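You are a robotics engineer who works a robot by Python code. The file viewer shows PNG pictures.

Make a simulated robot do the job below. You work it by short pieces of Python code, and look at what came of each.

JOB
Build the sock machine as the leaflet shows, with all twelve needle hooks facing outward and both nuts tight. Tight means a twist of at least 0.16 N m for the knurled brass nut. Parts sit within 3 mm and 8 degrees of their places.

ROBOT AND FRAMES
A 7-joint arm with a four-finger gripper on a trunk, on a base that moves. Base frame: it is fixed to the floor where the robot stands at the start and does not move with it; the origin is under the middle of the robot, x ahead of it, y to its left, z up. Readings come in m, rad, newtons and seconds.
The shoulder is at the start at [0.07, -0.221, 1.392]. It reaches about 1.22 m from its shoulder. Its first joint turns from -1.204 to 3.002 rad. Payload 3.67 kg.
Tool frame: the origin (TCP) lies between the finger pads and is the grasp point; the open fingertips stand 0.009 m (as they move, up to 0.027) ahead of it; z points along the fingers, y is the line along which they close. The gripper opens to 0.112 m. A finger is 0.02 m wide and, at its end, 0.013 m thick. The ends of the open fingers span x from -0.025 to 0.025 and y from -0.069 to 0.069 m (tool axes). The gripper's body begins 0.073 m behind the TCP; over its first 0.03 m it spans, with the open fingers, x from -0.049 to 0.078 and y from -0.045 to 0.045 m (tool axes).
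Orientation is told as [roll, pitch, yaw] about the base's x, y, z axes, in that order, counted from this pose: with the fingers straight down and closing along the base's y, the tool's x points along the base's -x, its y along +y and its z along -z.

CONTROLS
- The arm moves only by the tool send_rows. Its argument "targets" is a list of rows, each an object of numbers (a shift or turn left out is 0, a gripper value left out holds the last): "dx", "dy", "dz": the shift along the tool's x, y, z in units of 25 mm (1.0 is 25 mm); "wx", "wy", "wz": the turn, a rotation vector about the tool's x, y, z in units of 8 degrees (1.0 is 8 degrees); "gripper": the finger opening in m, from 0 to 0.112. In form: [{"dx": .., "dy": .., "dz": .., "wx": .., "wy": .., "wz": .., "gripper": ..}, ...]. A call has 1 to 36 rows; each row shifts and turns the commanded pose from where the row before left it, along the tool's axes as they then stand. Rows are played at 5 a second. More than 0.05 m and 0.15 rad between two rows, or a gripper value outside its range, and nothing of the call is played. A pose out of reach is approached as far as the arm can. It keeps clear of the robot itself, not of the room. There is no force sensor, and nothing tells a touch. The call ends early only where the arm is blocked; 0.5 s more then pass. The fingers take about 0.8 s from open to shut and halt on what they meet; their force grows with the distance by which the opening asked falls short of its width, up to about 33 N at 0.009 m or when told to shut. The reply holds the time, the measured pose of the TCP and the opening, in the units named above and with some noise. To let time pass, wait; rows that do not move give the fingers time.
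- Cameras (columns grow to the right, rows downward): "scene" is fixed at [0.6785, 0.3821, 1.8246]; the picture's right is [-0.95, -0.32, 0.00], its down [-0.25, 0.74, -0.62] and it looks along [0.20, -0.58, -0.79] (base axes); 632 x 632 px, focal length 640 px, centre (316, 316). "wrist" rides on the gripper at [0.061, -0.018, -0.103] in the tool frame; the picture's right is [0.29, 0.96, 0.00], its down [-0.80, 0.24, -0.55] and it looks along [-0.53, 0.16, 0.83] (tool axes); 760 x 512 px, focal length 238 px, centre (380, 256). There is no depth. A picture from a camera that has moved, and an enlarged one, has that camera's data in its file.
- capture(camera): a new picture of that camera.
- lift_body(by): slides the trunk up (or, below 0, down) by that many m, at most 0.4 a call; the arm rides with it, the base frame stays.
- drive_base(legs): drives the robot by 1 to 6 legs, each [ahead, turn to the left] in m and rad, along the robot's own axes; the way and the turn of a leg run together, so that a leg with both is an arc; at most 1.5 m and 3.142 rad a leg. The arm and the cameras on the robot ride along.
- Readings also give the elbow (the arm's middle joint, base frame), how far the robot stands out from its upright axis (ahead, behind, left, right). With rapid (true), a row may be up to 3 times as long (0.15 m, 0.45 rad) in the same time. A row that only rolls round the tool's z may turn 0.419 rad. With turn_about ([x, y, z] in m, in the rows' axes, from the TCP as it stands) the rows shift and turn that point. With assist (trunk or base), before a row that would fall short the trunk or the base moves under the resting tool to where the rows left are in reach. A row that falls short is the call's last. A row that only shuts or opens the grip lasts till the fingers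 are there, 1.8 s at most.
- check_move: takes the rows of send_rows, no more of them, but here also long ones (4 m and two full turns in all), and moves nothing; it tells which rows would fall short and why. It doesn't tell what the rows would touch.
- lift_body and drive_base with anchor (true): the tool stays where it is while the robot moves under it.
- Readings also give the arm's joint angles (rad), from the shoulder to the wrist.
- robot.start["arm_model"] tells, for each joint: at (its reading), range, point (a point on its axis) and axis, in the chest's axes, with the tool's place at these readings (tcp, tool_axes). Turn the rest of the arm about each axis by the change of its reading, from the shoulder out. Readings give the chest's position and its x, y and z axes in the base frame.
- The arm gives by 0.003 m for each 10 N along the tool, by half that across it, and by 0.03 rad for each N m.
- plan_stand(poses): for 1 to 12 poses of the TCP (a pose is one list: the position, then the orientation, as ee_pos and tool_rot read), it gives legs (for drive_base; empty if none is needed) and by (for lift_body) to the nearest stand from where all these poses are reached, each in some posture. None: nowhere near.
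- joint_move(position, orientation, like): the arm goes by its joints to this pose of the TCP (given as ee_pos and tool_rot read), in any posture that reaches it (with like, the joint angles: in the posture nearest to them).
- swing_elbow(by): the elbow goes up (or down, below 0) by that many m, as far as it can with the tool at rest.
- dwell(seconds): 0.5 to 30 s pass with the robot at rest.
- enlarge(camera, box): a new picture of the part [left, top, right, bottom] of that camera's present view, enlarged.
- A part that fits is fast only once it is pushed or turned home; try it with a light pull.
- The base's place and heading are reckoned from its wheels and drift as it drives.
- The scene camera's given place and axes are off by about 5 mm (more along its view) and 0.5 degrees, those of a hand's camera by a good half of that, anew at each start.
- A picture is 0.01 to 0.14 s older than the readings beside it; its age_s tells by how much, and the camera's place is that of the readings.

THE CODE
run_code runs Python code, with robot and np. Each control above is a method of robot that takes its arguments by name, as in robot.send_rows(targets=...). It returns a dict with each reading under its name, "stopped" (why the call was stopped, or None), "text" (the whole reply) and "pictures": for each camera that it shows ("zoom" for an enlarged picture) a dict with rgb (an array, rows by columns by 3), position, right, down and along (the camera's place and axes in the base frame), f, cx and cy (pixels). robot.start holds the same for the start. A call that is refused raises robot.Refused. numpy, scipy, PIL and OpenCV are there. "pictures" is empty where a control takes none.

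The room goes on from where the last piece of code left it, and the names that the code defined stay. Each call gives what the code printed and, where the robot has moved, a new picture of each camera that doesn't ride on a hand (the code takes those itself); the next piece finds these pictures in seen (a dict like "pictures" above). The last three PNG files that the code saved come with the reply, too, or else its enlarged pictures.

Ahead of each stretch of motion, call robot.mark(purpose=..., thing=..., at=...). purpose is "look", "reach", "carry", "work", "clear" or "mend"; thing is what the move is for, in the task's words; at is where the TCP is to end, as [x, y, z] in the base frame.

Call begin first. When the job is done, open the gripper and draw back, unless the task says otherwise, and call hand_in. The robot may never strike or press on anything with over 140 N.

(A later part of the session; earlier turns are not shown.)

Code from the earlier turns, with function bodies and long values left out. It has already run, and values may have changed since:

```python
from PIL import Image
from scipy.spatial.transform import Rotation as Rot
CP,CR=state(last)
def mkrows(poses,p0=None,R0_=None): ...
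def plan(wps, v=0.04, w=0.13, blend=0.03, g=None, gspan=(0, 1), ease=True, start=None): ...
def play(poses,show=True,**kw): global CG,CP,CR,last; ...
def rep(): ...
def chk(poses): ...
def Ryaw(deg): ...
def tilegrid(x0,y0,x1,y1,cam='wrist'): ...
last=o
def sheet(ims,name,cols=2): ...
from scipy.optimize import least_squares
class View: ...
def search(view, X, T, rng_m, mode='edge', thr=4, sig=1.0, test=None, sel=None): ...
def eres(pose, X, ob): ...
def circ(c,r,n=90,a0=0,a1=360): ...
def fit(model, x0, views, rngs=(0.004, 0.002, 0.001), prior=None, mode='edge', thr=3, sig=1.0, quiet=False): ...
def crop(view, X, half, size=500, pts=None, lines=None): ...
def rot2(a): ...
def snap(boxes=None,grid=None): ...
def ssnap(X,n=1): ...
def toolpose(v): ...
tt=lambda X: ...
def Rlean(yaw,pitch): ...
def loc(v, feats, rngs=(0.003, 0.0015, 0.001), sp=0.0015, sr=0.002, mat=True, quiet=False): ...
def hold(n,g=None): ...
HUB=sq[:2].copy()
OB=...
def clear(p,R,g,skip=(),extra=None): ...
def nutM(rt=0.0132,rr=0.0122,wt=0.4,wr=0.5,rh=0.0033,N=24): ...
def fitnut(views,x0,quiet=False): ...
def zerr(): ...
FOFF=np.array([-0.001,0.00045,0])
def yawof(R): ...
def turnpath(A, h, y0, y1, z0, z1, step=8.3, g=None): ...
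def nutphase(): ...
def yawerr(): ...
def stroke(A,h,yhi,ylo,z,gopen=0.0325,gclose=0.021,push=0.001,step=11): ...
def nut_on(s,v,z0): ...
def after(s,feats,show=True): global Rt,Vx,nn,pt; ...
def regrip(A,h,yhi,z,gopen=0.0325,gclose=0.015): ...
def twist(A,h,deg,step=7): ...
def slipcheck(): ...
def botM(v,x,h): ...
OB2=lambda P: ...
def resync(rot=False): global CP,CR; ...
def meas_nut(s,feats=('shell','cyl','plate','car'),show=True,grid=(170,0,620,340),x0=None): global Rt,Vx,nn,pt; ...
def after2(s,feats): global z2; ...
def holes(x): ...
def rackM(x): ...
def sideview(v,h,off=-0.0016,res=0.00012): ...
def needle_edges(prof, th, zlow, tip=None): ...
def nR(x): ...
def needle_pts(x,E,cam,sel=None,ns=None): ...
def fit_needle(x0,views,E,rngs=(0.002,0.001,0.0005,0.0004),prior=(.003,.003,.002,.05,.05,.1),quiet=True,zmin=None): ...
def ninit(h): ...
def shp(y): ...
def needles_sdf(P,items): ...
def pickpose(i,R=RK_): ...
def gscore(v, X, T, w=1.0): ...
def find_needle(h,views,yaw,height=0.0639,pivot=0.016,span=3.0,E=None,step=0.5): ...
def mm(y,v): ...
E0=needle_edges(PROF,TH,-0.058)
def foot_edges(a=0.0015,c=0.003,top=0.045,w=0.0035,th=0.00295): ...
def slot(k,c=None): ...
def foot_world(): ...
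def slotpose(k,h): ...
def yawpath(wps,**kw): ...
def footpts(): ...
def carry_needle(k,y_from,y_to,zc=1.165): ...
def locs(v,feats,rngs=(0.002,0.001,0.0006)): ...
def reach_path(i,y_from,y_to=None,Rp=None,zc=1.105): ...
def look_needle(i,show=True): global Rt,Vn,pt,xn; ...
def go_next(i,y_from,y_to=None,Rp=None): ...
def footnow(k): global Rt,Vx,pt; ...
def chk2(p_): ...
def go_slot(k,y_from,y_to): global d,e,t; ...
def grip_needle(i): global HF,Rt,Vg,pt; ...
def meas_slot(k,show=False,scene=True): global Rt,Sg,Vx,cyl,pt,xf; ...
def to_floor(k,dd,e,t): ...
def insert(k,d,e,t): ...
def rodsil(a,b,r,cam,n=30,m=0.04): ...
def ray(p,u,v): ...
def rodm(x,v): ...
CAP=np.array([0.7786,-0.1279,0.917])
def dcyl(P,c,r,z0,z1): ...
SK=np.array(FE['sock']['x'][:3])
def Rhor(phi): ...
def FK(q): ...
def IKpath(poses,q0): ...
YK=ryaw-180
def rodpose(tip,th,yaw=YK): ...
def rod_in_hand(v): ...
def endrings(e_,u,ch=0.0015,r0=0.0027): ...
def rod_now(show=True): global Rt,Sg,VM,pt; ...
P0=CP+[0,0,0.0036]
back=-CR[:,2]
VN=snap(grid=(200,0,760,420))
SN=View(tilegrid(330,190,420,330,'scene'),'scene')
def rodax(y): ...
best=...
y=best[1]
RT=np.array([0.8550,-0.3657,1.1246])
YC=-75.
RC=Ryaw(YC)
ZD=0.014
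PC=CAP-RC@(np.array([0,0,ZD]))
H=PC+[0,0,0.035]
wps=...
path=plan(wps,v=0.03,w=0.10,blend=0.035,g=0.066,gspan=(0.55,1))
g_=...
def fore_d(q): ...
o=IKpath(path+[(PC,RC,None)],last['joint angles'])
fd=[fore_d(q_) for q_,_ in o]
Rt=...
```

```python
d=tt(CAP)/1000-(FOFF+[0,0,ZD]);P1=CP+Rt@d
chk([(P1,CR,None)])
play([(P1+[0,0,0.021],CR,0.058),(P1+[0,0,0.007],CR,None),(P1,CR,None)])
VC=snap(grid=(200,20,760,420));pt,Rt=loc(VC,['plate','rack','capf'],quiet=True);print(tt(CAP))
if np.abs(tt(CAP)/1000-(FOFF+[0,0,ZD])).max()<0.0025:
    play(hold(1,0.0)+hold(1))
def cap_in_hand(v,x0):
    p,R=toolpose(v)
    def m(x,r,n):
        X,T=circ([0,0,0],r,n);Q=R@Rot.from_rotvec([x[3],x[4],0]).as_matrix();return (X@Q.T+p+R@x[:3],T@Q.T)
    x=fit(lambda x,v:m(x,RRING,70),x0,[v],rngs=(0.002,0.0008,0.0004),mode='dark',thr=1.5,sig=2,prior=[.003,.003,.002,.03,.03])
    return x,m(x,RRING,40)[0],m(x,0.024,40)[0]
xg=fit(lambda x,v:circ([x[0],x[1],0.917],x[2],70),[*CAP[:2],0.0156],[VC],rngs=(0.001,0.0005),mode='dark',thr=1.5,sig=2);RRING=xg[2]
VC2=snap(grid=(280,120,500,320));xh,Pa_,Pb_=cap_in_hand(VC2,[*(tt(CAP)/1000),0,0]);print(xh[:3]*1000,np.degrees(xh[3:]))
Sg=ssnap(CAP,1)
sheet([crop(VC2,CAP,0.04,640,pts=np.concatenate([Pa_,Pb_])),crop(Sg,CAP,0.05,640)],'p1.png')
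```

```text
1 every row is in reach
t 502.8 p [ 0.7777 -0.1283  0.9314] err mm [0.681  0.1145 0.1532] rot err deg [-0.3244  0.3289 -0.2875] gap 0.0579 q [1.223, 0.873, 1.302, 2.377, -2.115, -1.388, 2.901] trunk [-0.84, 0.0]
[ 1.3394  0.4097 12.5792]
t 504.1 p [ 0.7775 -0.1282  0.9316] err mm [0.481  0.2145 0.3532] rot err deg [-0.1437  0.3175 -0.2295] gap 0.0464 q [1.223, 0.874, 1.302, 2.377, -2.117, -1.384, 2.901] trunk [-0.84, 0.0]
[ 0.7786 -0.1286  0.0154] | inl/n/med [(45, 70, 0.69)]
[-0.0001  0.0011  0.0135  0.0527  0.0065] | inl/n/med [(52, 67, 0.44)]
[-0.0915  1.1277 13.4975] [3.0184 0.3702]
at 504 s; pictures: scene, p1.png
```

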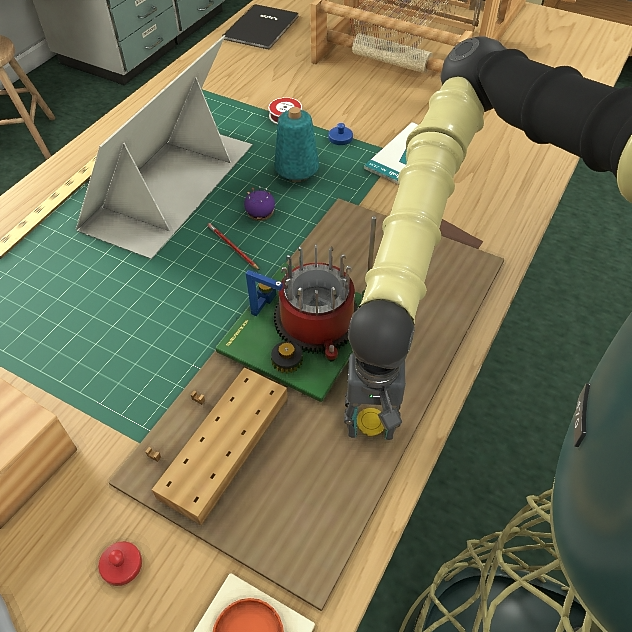

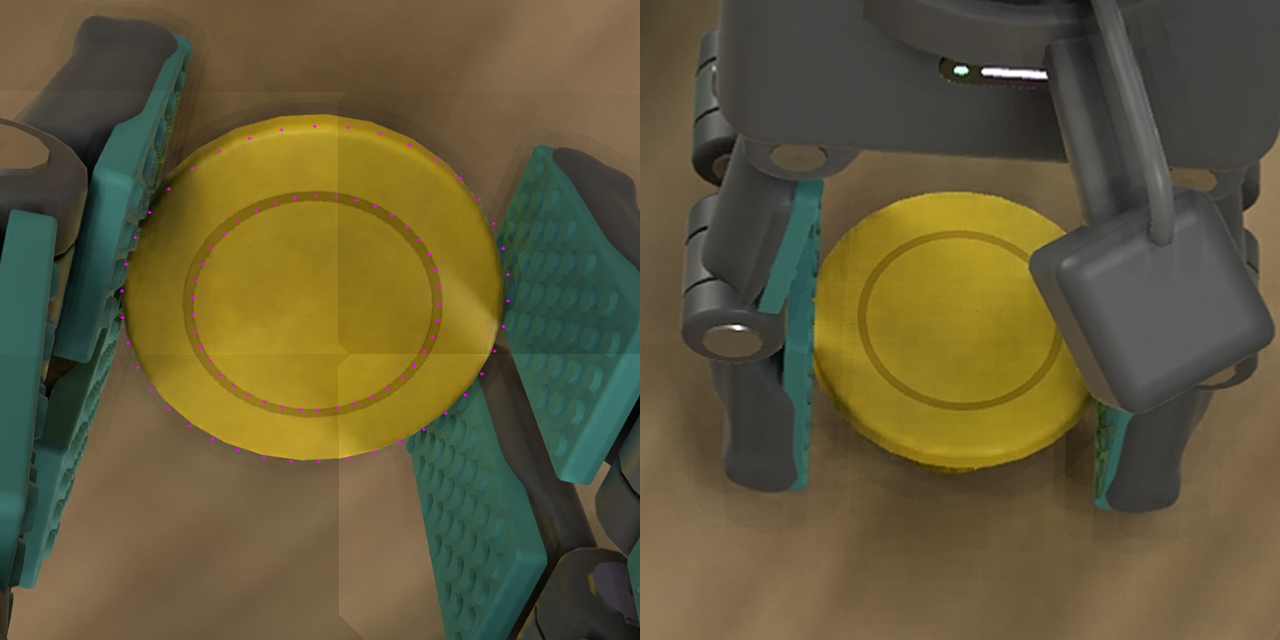

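```python
def cap_in_hand(v,x0,tp=0.003):
    p,R=toolpose(v)
    def m(x,r,n):
        X,T=circ([0,0,0],r,n);Q=R@Rot.from_rotvec([x[3],x[4],0]).as_matrix();return (X@Q.T+p+R@x[:3],T@Q.T)
    x=fit(lambda x,v:m(x,RRING,70),x0,[v],rngs=(0.0015,0.0008),mode='dark',thr=1.5,sig=5,prior=[.003,.003,.002,tp,tp])
    return x,m(x,RRING,40)[0],m(x,0.024,40)[0]
xg=fit(lambda x,v:circ([x[0],x[1],0.917],x[2],70),[*CAP[:2],0.0156],[VC],rngs=(0.0015,0.0008),mode='dark',thr=1.5,sig=5);RRING=xg[2];print(tt([*xg[:2],0.917]))
xh,Pa_,Pb_=cap_in_hand(VC2,[0,0.0005,0.0128,0,0]);print(xh[:3]*1000,np.degrees(xh[3:]))
xh2,_,_=cap_in_hand(VC2,xh,0.05);print(xh2[:3]*1000,np.degrees(xh2[3:]))
sheet([crop(VC2,CAP,0.04,640,pts=np.concatenate([Pa_,Pb_]))],'p2.png',1)
TC=xh[:3].copy()
cappts=np.concatenate([circ(TC+[0,0,z_],r_,20)[0] for z_,r_ in ((0,0.024),(0.004,0.024),(0.015,0.011),(0.03,0.011),(0.03,0.004))])
Pf=RT+[0,0,0.036]-RC@(TC-FOFF)
wps=[(CP+[0,0,0.07],RC),(np.array([0.79,-0.20,1.13]),RC),(np.array([0.83,-0.31,1.195]),RC),(Pf+[0,0,0.018],RC)]
path=plan(wps,v=0.03,blend=0.05);path+=plan([(Pf,RC)],v=0.008,start=path[-1][:2])
chk(path+[(Pf-[0,0,0.035],RC,None)])
print([(round(c_[0]*1000),c_[1]) for c_ in (clear(p_,R_,0.047,skip=('cap',),extra=cappts) for p_,R_,_ in path)])
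print(np.round([fore_d(q_) for q_,_ in IKpath(path,last['joint angles'])],3))
```

```text
[ 0.7791 -0.1286  0.0154] | inl/n/med [(70, 70, 0.19)]
[ 0.5548  0.6979 12.5801]
[-0.0002  0.0006  0.0131  0.0025 -0.001 ] | inl/n/med [(66, 70, 0.27)]
[-0.2019  0.6491 13.0503] [ 0.143  -0.0571]
[-0.0002  0.0007  0.0131  0.0073 -0.0033] | inl/n/med [(66, 70, 0.28)]
[-0.2236  0.6688 13.096 ] [ 0.4198 -0.1878]
20 would fall short: row 7 (row 7: joint 4 at its end (1 is at the shoulder); short by 0.02 m and 0.0 rad; another posture of the arm reaches the last pose; with assist the robot looks for a place from which the rows are in reach)
[(18, 'board'), (48, 'board'), (76, 'board'), (103, 'board'), (107, 'hooks'), (95, 'hooks'), (88, 'hooks'), (86, 'hooks'), (87, 'hooks'), (91, 'rod'), (69, 'rod'), (53, 'rod'), (35, 'rod'), (23, 'rod'), (23, 'rod'), (19, 'rod'), (13, 'rod'), (7, 'rod'), (5, 'rod')]
[0.11  0.128 0.147 0.168 0.189 0.21  0.229 0.246 0.26  0.27  0.28  0.288 0.291 0.289 0.288 0.285 0.279 0.273 0.27 ]
at 504 s; pictures: scene, p2.png
```

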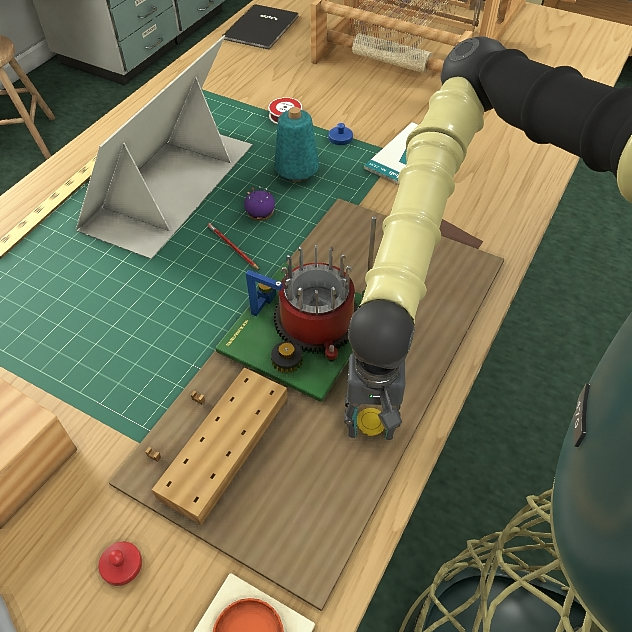

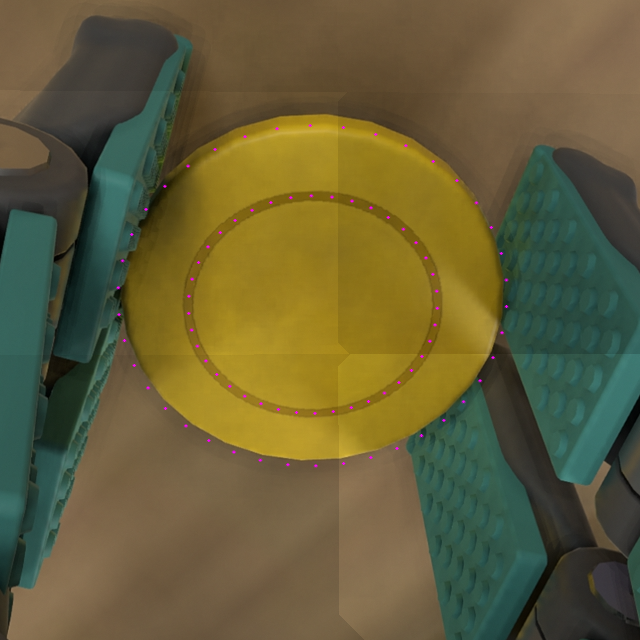

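```python
wps=[(CP+[0.003,0,0.05],RC),(np.array([0.84,-0.19,1.11]),RC),(np.array([0.852,-0.30,1.197]),RC),(Pf+[0,0,0.02],RC)]
path=plan(wps,v=0.03,blend=0.05);path+=plan([(Pf,RC)],v=0.008,start=path[-1][:2])
txt=robot.check_move(targets=mkrows(path+[(Pf-[0,0,0.035],RC,None)]))['text'];print(txt)
print([(round(c_[0]*1000),c_[1]) for c_ in (clear(p_,R_,0.047,skip=('cap',),extra=cappts) for p_,R_,_ in path)])
fd=[fore_d(q_) for q_,_ in IKpath(path,last['joint angles'])];print(np.round(fd,3))
def cap_now(show=True):
    global pt,Rt,VD,Sg,xh,RT2
    VD=snap(grid=(150,0,760,420));pt,Rt=loc(VD,['cyl','shell','gear','plate','rack','pinion'])
    xh,Pa_,Pb_=cap_in_hand(VD,xh,0.01);Q=Rt@Rot.from_rotvec([xh[3],xh[4],0]).as_matrix()
    top=pt+Rt@xh[:3];bot=top+Q[:,2]*0.030
    print('cap in hand',xh[:3]*1000,np.degrees(xh[3:]),'| mouth rel. rod top mm',(bot-RT)*1000,'tilt',np.degrees(Q[:2,2]))
    Sg=View(tilegrid(330,150,420,330,'scene'),'scene');locs(Sg,['shell','plate','sock','cyl'])
    if show:
        P=np.concatenate([circ(top,0.024,40)[0],circ(top,RRING,30)[0],circ(bot,0.011,30)[0],endrings(RT,np.array([0,0,-1.]),0.002),rodsil(SK,RT,0.004,Sg.pose()[0],80)[0]])
        sheet([crop(Sg,RT+[0,0,0.01],0.035,640,pts=P),crop(VD,RT-[0,0,0.06],0.09,640,pts=np.concatenate([Pb_,rodsil(SK,RT,0.004,VD.pose()[0],40)[0]]))],'p1.png')
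    return bot-RT
if 'every row' in txt and min(fd)>0.085:
    robot.mark(purpose='carry',thing='yellow cap',at=list(Pf-[0,0,0.026]))
    play(path);d=cap_now()
```

```text
every row is in reach
[(18, 'board'), (47, 'board'), (73, 'board'), (91, 'pins'), (88, 'hooks'), (72, 'hooks'), (61, 'hooks'), (60, 'hooks'), (68, 'hooks'), (75, 'hooks'), (64, 'rod'), (52, 'rod'), (37, 'rod'), (25, 'rod'), (25, 'rod'), (21, 'rod'), (14, 'rod'), (8, 'rod'), (5, 'rod')]
[0.11  0.127 0.144 0.161 0.179 0.197 0.214 0.231 0.246 0.26  0.275 0.287 0.292 0.29  0.29  0.286 0.28  0.273 0.27 ]
t 508.3 p [ 0.8566 -0.3664  1.1735] err mm [ 1.5857  0.1224 -0.1503] rot err deg [-0.2541  0.2883 -0.3445] gap 0.0464 q [1.597, 1.408, 1.548, 2.335, -1.566, -1.576, 2.239] trunk [-0.84, 0.0]
loc d [-1.4989 -1.0401 -0.0921  3.1889 -2.5851  3.2609] [('cyl', 151, 181), ('shell', 37, 91), ('gear', 92, 123), ('plate', 30, 54), ('rack', 25, 31), ('pinion', 20, 50)] mat 929 0.64
tool [ 0.8566 -0.3666  1.1732] minus cmd mm [ 1.5839 -0.0995 -0.4694] rot deg [-0.0883  0.1993 -0.1382]
[-0.0004  0.0007  0.0133  0.0034 -0.0048] | inl/n/med [(68, 70, 0.33)]
cap in hand [-0.374   0.6896 13.2703] [ 0.1949 -0.2742] | mouth rel. rod top mm [ 2.1482 -1.3379  5.3095] tilt [-0.3174 -0.403 ]
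at 508 s; pictures: scene, p1.png
```

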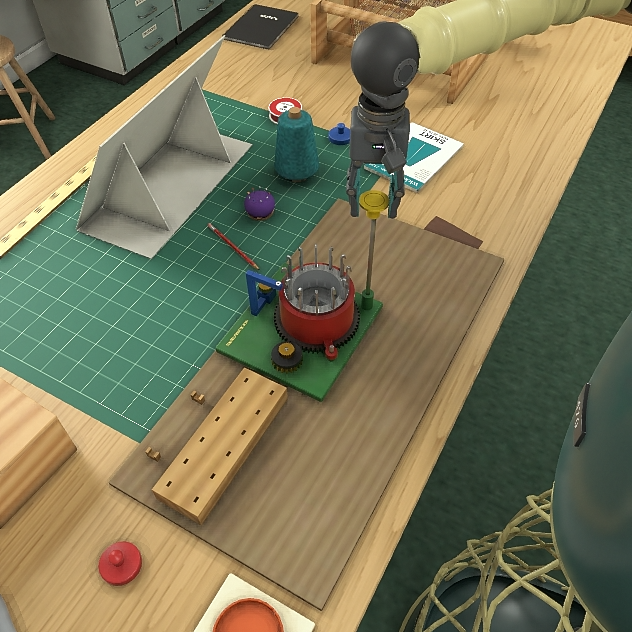

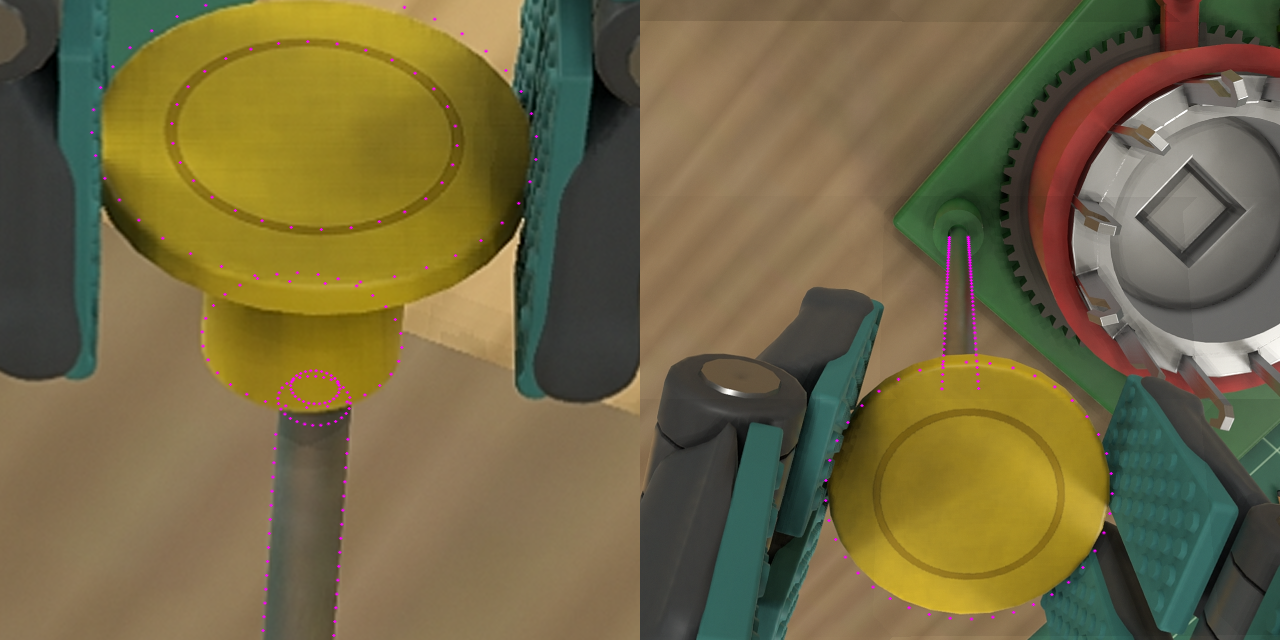

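```python
P1=CP-[d[0]*0.9,d[1]*0.9,0]
play([(P1-[0,0,0.0015],CR,None),(P1-[0,0,d[2]-0.0015],CR,None)],show=False)
d=cap_now()
```

```text
loc d [-0.5554 -0.5473 -0.1247  3.0265 -1.3156  1.4178] [('cyl', 150, 179), ('shell', 33, 87), ('gear', 95, 122), ('plate', 30, 53), ('rack', 23, 31), ('pinion', 20, 50)] mat 911 0.63
tool [ 0.8548 -0.3648  1.1684] minus cmd mm [ 1.6967  0.5386 -1.4124] rot deg [-0.0668  0.1916 -0.1084]
[-0.0004  0.0007  0.0132  0.0046 -0.0044] | inl/n/med [(69, 70, 0.31)]
cap in hand [-0.3595  0.683  13.2413] [ 0.2651 -0.2524] | mouth rel. rod top mm [0.2853 0.5348 0.5862] tilt [-0.3829 -0.3787]
at 509 s; pictures: scene, p1.png
```

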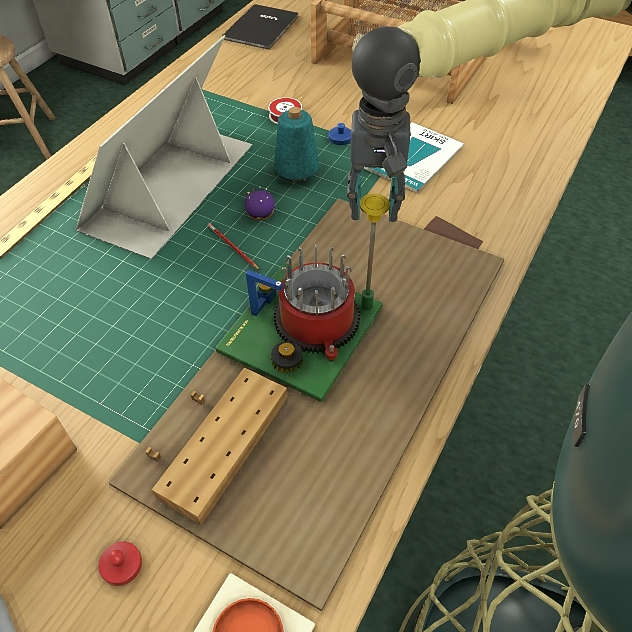

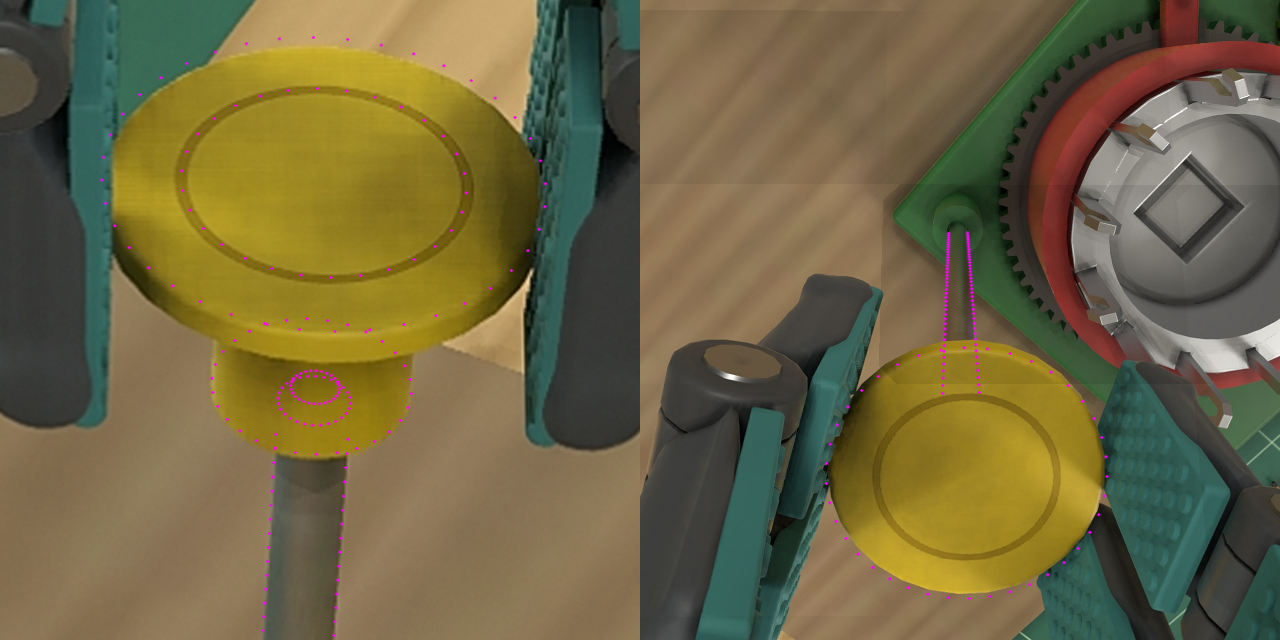

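```python
def cap_q():
    global pt,Rt,VD,xh
    VD=snap(grid=(150,0,760,420));pt,Rt=loc(VD,['cyl','shell','gear','plate','rack','pinion'],quiet=True)
    xh,_,_=cap_in_hand(VD,xh,0.01);Q=Rt@Rot.from_rotvec([xh[3],xh[4],0]).as_matrix();bot=pt+Rt@xh[:3]+Q[:,2]*0.030
    print('   in hand',xh[:3]*1000,np.degrees(xh[3:]),'mouth',(bot-RT)*1000);return bot-RT
P1=CP-[d[0]*0.7,d[1]*0.7,0];zc0=CP[2];h0=d[2]
play([(P1-[0,0,0.002],CR,None),(P1-[0,0,0.006],CR,None)],show=False)
d=cap_q();lag=d[2]-(h0+CP[2]-zc0);print('lag',lag*1000)
if lag<0.0018:
    robot.mark(purpose='work',thing='yellow cap',at=list(CP-[0,0,0.018]))
    P1=CP-[d[0]*0.5,d[1]*0.5,0]
    play(plan([(P1-[0,0,0.016+d[2]],CR)],v=0.006,ease=False),show=False)
    d=cap_q();lag=d[2]-(h0+CP[2]-zc0);print('lag',lag*1000)
    while lag<0.0018 and d[2]>-0.03:
        play([(CP-[0,0,0.004],CR,None)],show=False)
        d=cap_q();lag=d[2]-(h0+CP[2]-zc0);print('lag',lag*1000)
d=cap_now();rep()
```

```text
[-0.0004  0.0007  0.0132  0.0037 -0.0049] | inl/n/med [(68, 70, 0.27)]
   in hand [-0.3602  0.6809 13.244 ] [ 0.212 -0.282] mouth [ 0.4969 -0.174  -5.078 ]
lag 0.33579677595985125
[-0.0004  0.0007  0.0133  0.0031 -0.0057] | inl/n/med [(67, 70, 0.25)]
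   in hand [-0.3886  0.6864 13.2953] [ 0.1794 -0.3281] mouth [  0.211   -0.0064 -15.7077]
lag 0.628113299349975
[-0.0003  0.0007  0.0132  0.0036 -0.0035] | inl/n/med [(68, 70, 0.27)]
   in hand [-0.3234  0.6571 13.164 ] [ 0.2074 -0.2022] mouth [ -0.0046   0.5743 -17.8028]
lag 2.5329896694745724
loc d [ 0.0074 -1.5737 -2.0943  4.4473 -1.6967  0.6252] [('cyl', 143, 175), ('shell', 31, 88), ('gear', 92, 117), ('plate', 20, 52), ('rack', 30, 30), ('pinion', 22, 51)] mat 851 0.65
tool [ 0.8545 -0.3648  1.15  ] minus cmd mm [1.844 0.804 1.049] rot deg [-0.0614  0.1653 -0.1198]
[-0.0003  0.0007  0.0132  0.0031 -0.0033] | inl/n/med [(69, 70, 0.27)]
cap in hand [-0.3262  0.6593 13.1671] [ 0.1772 -0.1881] | mouth rel. rod top mm [  0.0088   0.5873 -17.8004] tilt [-0.2883 -0.2885]
t 510.9 p [ 0.8533 -0.3646  1.1517] err mm [0.6672 1.0056 2.7812] rot err deg [-0.2544  0.2881 -0.2299] gap 0.0464 q [1.574, 1.408, 1.513, 2.34, -1.607, -1.538, 2.244] trunk [-0.84, 0.0]
at 511 s; pictures: scene, p1.png
```

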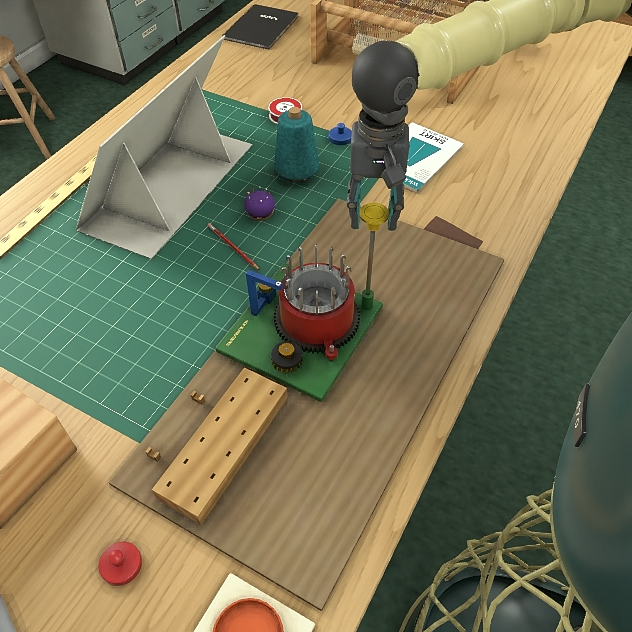

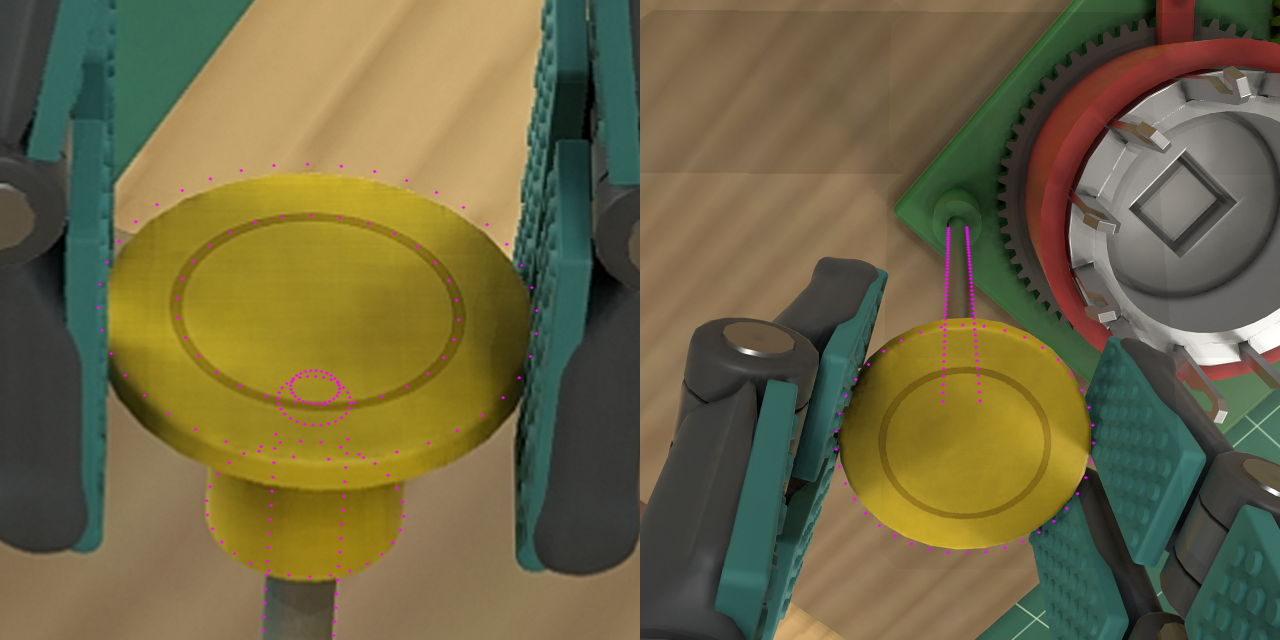

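```python
play([(CP-[0,0,0.002],CR,None),(CP-[0,0,0.004],CR,None)],show=False)
d=cap_q();lag=d[2]-(h0+CP[2]-zc0);print('lag',lag*1000);rep()
sheet([crop(VD,np.array([*HUB,1.0]),0.09,900)],'p1.png',1)
```

```text
[-0.0004  0.0007  0.0132  0.0032 -0.0051] | inl/n/med [(68, 70, 0.32)]
   in hand [-0.3559  0.6733 13.2245] [ 0.1827 -0.2918] mouth [  0.2565   1.253  -18.1209]
lag 6.214945078475198
t 511.6 p [ 0.8534 -0.3641  1.1514] err mm [0.7672 1.5056 6.4812] rot err deg [-0.2657  0.1071 -0.1724] gap 0.0464 q [1.574, 1.408, 1.511, 2.339, -1.611, -1.534, 2.244] trunk [-0.84, 0.0]
at 512 s; pictures: scene, p1.png
```

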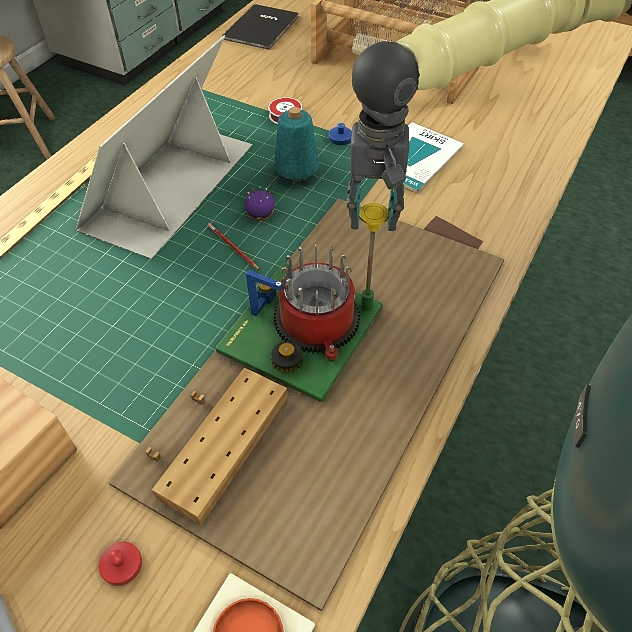

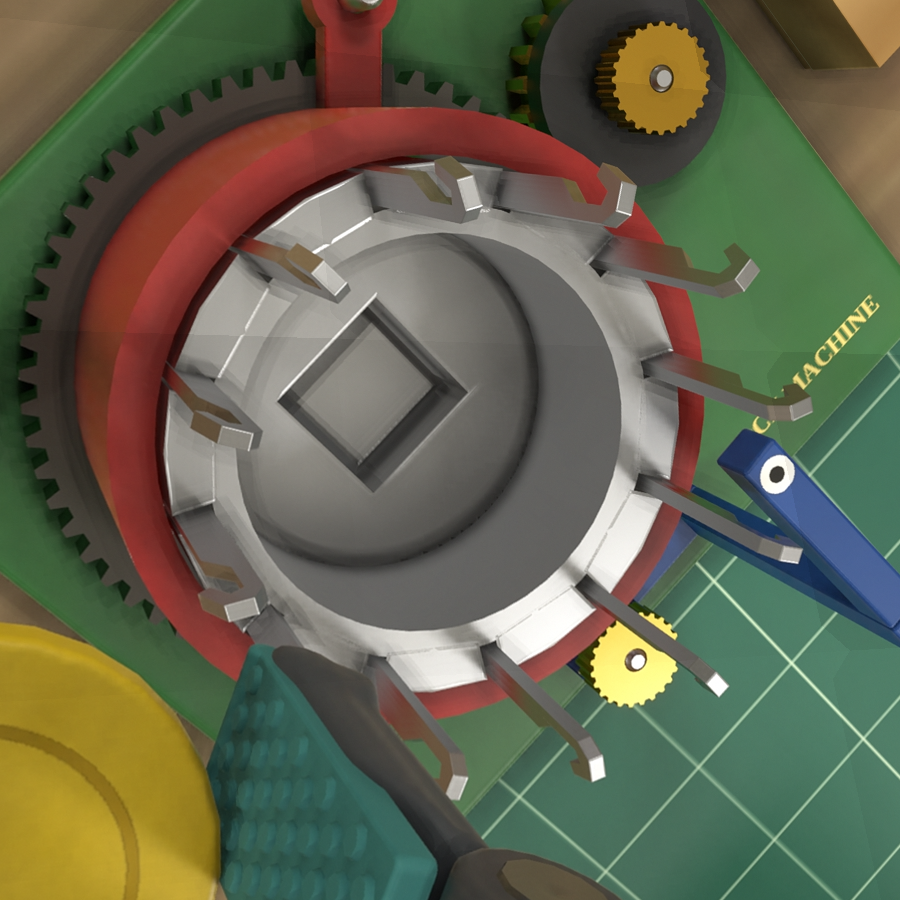

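```python
P0=CP+[0,0,0.006];E_=P0+[0.02,-0.07,0.11]
path=[(P0,CR,None),(P0,CR,0.07),(P0,CR,None),(P0+[0,0,0.012],CR,None),(P0+[0,0,0.035],CR,None)]
path+=plan([(P0+[0.004,-0.01,0.07],CR),(E_,CR)],v=0.028,start=path[-1][:2])
txt=robot.check_move(targets=mkrows(path))['text'];print(txt);assert 'every row' in txt
robot.mark(purpose='clear',thing='yellow cap',at=list(E_))
play(path)
VF=snap(grid=(200,0,760,420));pt,Rt=loc(VF,['cyl','shell','gear','plate','rack','pinion'])
SF=View(tilegrid(200,170,420,410,'scene'),'scene');print(locs(SF,['shell','plate','sock','cyl']))
sheet([crop(SF,np.array([0.925,-0.31,0.99]),0.19,900),crop(VF,np.array([0.925,-0.30,0.98]),0.15,900)],'p1.png')
```

```text
every row is in reach
t 514.3 p [ 0.873  -0.4353  1.2603] err mm [ 0.3672  0.3056 -0.6188] rot err deg [-0.155   0.1366 -0.1722] gap 0.0697 q [1.747, 1.475, 1.599, 2.22, -1.435, -1.724, 2.068] trunk [-0.84, 0.0]
loc d [-0.2907 -0.4689 -1.4214  4.7922 -0.6019  2.4212] [('cyl', 153, 170), ('shell', 38, 111), ('gear', 63, 96), ('plate', 20, 40), ('rack', 1, 1), ('pinion', 14, 34)] mat 1137 0.56
tool [ 0.8738 -0.4352  1.2603] minus cmd mm [ 1.2065  0.3954 -0.6141] rot deg [ 0.0854 -0.0206 -0.0918]
[-0.1141 -0.7153 -0.3067 -0.0015 -0.4777 -0.4277]
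at 514 s; pictures: scene, p1.png
```

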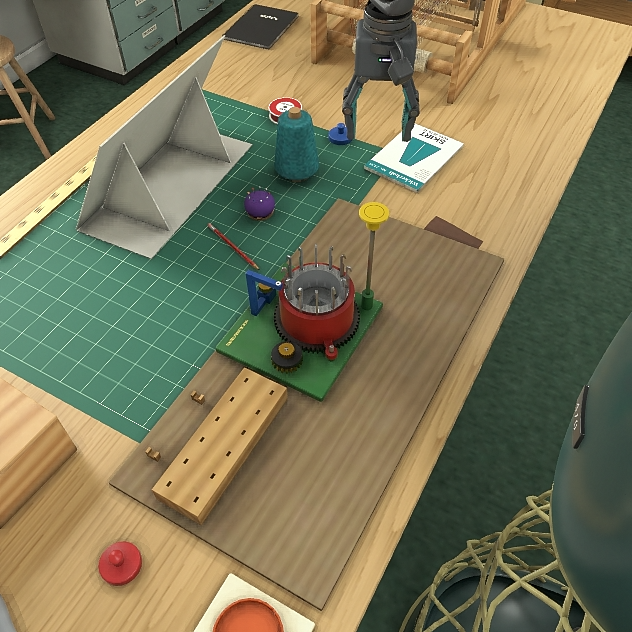

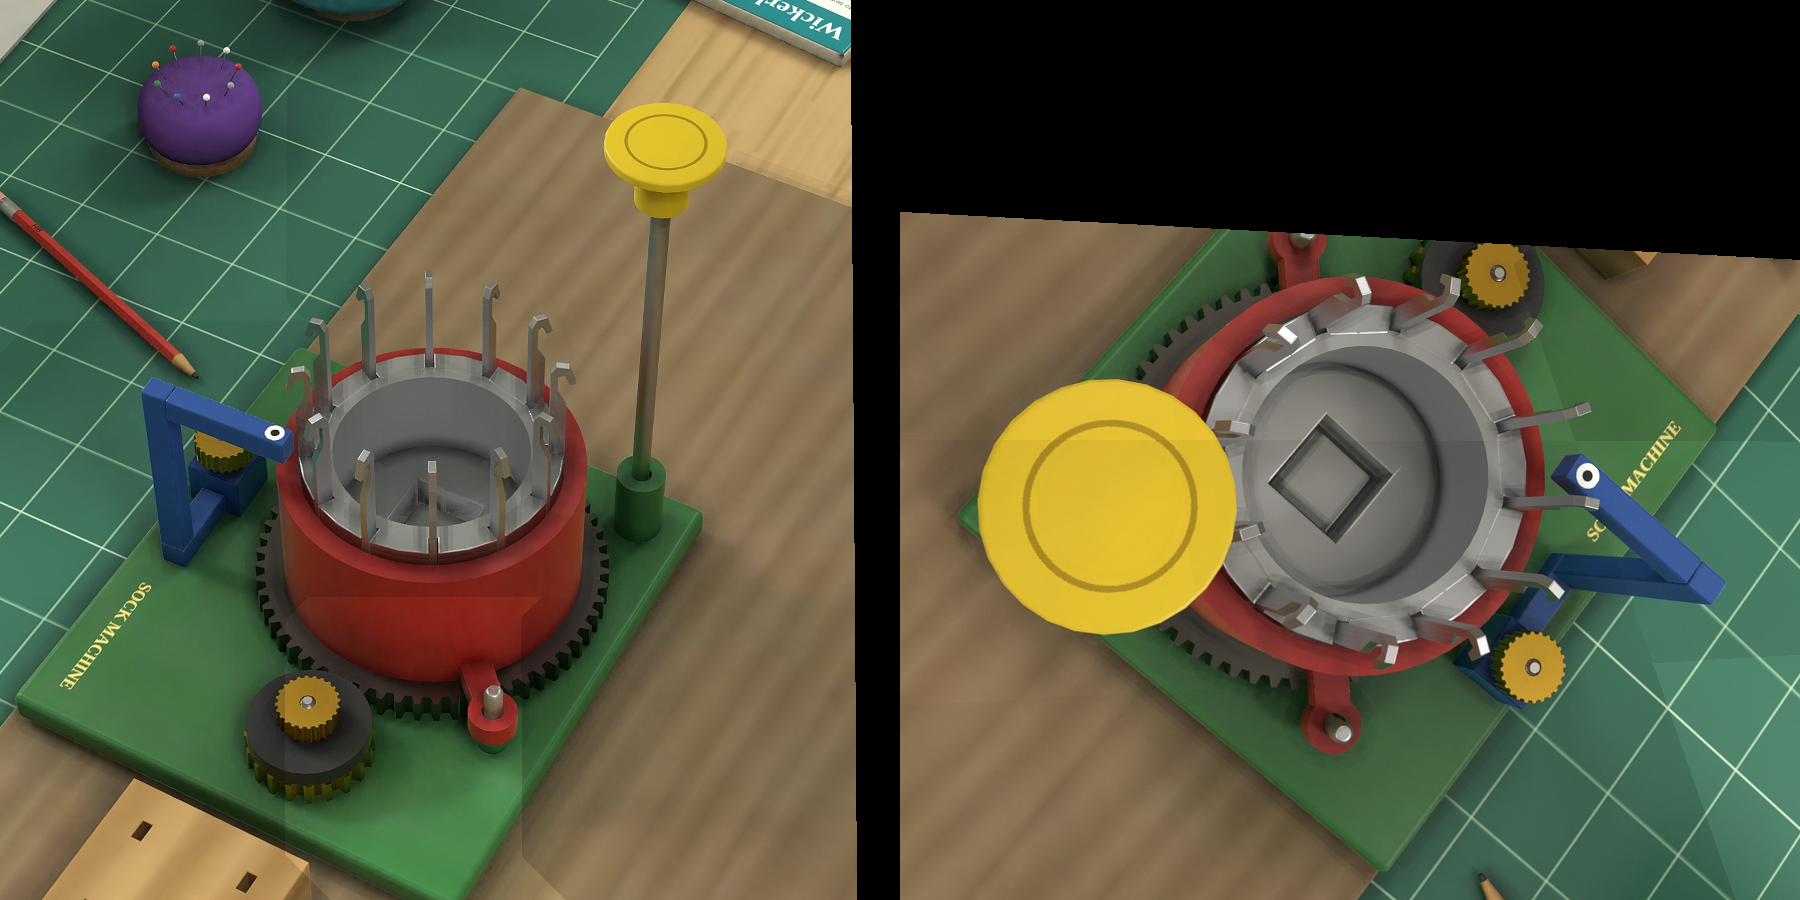

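```python
def capm(x,r,n):
    X,T=circ([0,0,0],r,n);Q=Rot.from_rotvec([x[3],x[4],0]).as_matrix();return X@Q.T+x[:3],T@Q.T
xc=fit(lambda x,v:capm(x,RRING,60),[0.855,-0.3652,1.1365,0,0],[VF,SF],rngs=(0.004,0.002,0.001),mode='dark',thr=1.5,sig=3,prior=[.005,.005,.003,.05,.05])
print('cap top rel. socket axis mm',(xc[:2]-SK[:2])*1000,'z',xc[2],'tilt',np.degrees(xc[3:]))
PP=[]
for k in range(12):
    s,a=slot(k);e,t=rot2(a);res=[]
    for flip in (0,np.pi):
        xn_=find_needle(s,[VF,SF,VD],a+flip,height=0.0515,pivot=0.022,span=3.0,step=0.75)
        n_=sum(int((np.abs(eres(v.pose(),X,search(v,X,T,0.0004,sig=0.8)))<1).sum()) for v in (VF,SF,VD) for X,T in [needle_pts(xn_,E0,v.pose()[0])[0]]);res.append((n_,xn_))
    xn_=res[0][1];dd=xn_[:3]-s;PP.append(needle_pts(xn_,E0,SF.pose()[0])[0][0])
    print(k,'outward/inward score',res[0][0],res[1][0],f'top radial {dd@e*1000:.1f} tang {dd@t*1000:.1f} z {xn_[2]:.4f} tilt {np.degrees(np.hypot(*xn_[3:5])):.1f}')
sheet([crop(SF,np.array([*HUB,1.015]),0.075,1100)],'p1.png',1)
a_=robot.start['pictures']['scene']['rgb'];b_=seen['scene']['rgb'] if 'scene' in seen else robot.capture(camera='scene')['pictures']['scene']['rgb']
Image.fromarray(np.concatenate([a_,b_],1)).save('p2.png')
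```

```text
[ 0.8553 -0.3657  1.1366 -0.005  -0.0036] | inl/n/med [(47, 60, 0.58), (60, 60, 0.12)]
cap top rel. socket axis mm [ 0.9484 -0.4978] z 1.1366010681269882 tilt [-0.2876 -0.2068]
0 outward/inward score 236 147 top radial 0.5 tang 0.2 z 1.0436 tilt 0.1
1 outward/inward score 256 140 top radial 0.3 tang 0.2 z 1.0436 tilt 0.1
2 outward/inward score 214 124 top radial 0.0 tang 0.1 z 1.0435 tilt 0.2
3 outward/inward score 248 98 top radial 0.5 tang 0.3 z 1.0439 tilt 0.2
4 outward/inward score 224 109 top radial -0.3 tang -0.1 z 1.0437 tilt 0.1
5 outward/inward score 282 87 top radial 0.4 tang -0.0 z 1.0436 tilt 0.1
6 outward/inward score 268 114 top radial 0.0 tang -1.3 z 1.0436 tilt 1.1
7 outward/inward score 242 97 top radial 0.3 tang -0.0 z 1.0435 tilt 0.1
8 outward/inward score 225 87 top radial -0.3 tang 0.9 z 1.0434 tilt 0.3
9 outward/inward score 191 101 top radial -0.4 tang 0.7 z 1.0436 tilt 0.2
10 outward/inward score 205 124 top radial -0.5 tang 0.3 z 1.0437 tilt 0.1
11 outward/inward score 255 123 top radial 0.1 tang 0.3 z 1.0435 tilt 0.1
at 514 s; pictures: p1.png, p2.png
```

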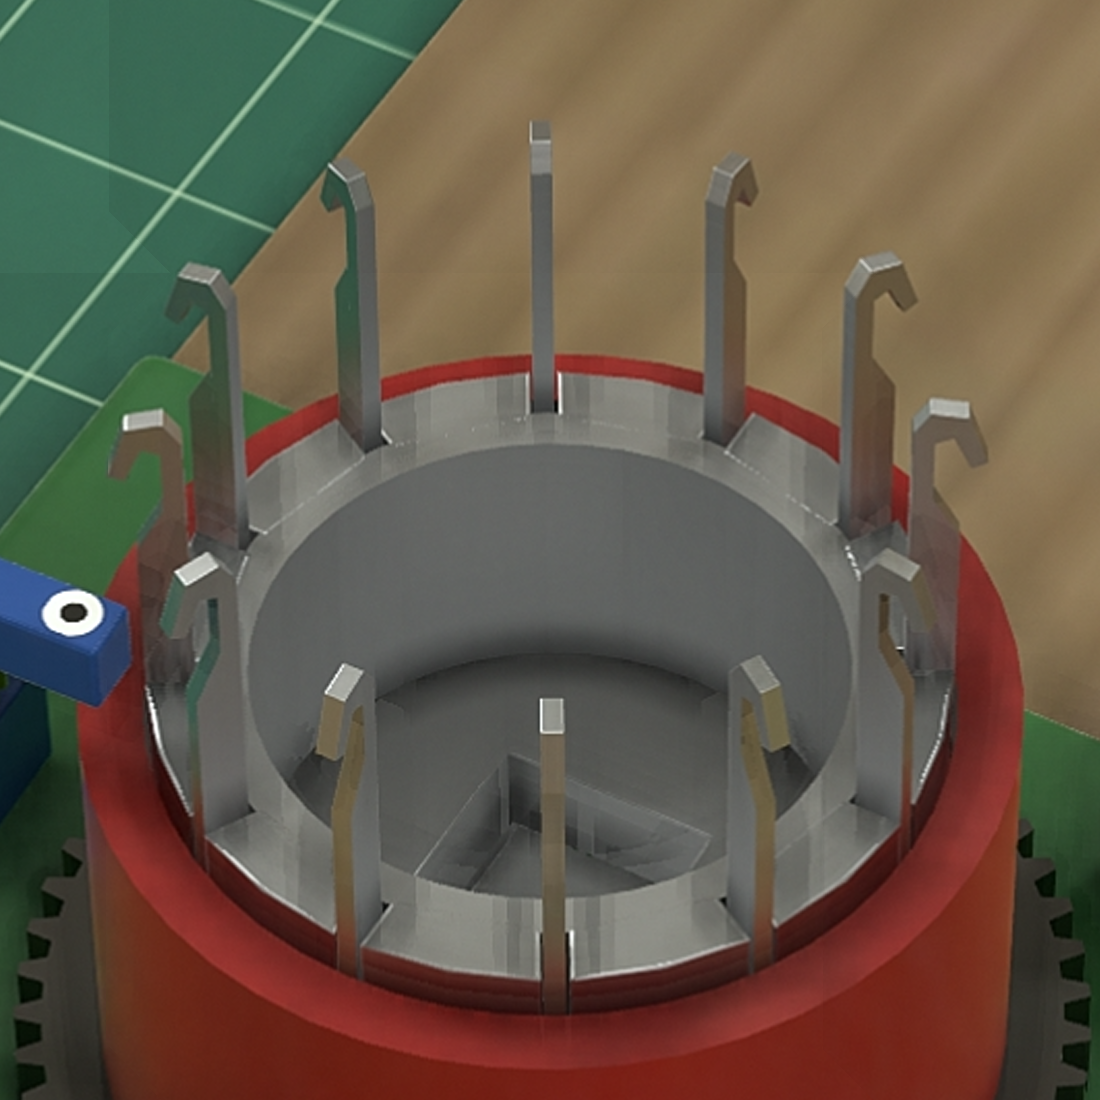

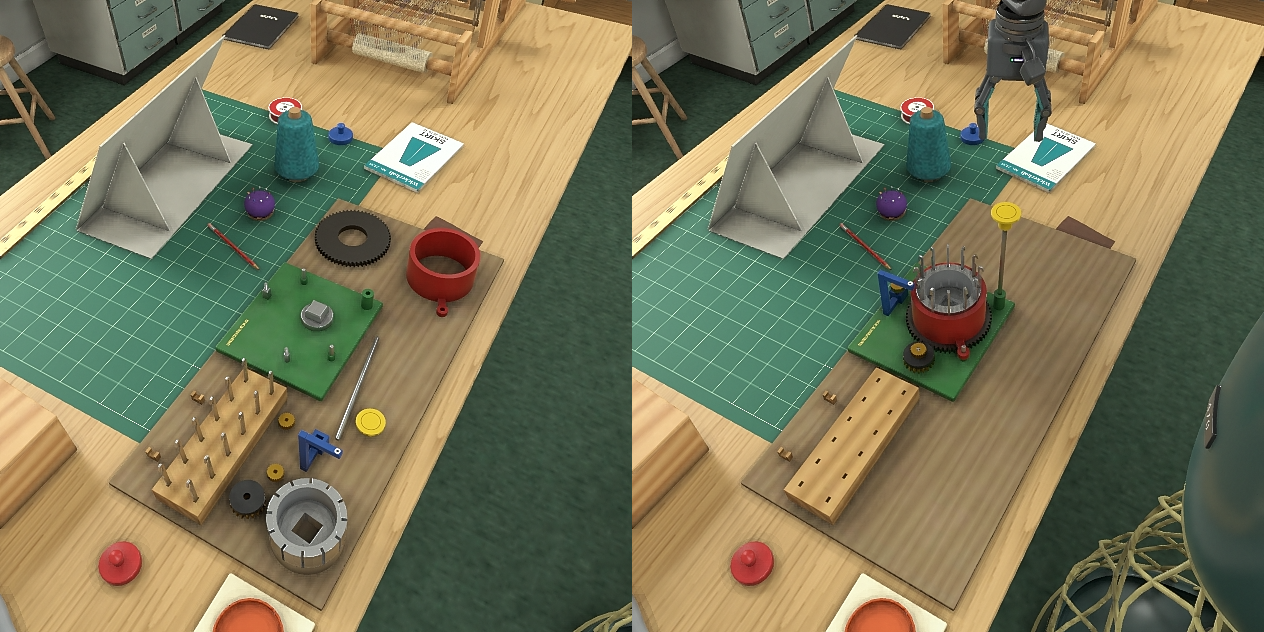

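Request:
hand_in()

```text
Handed in.
```

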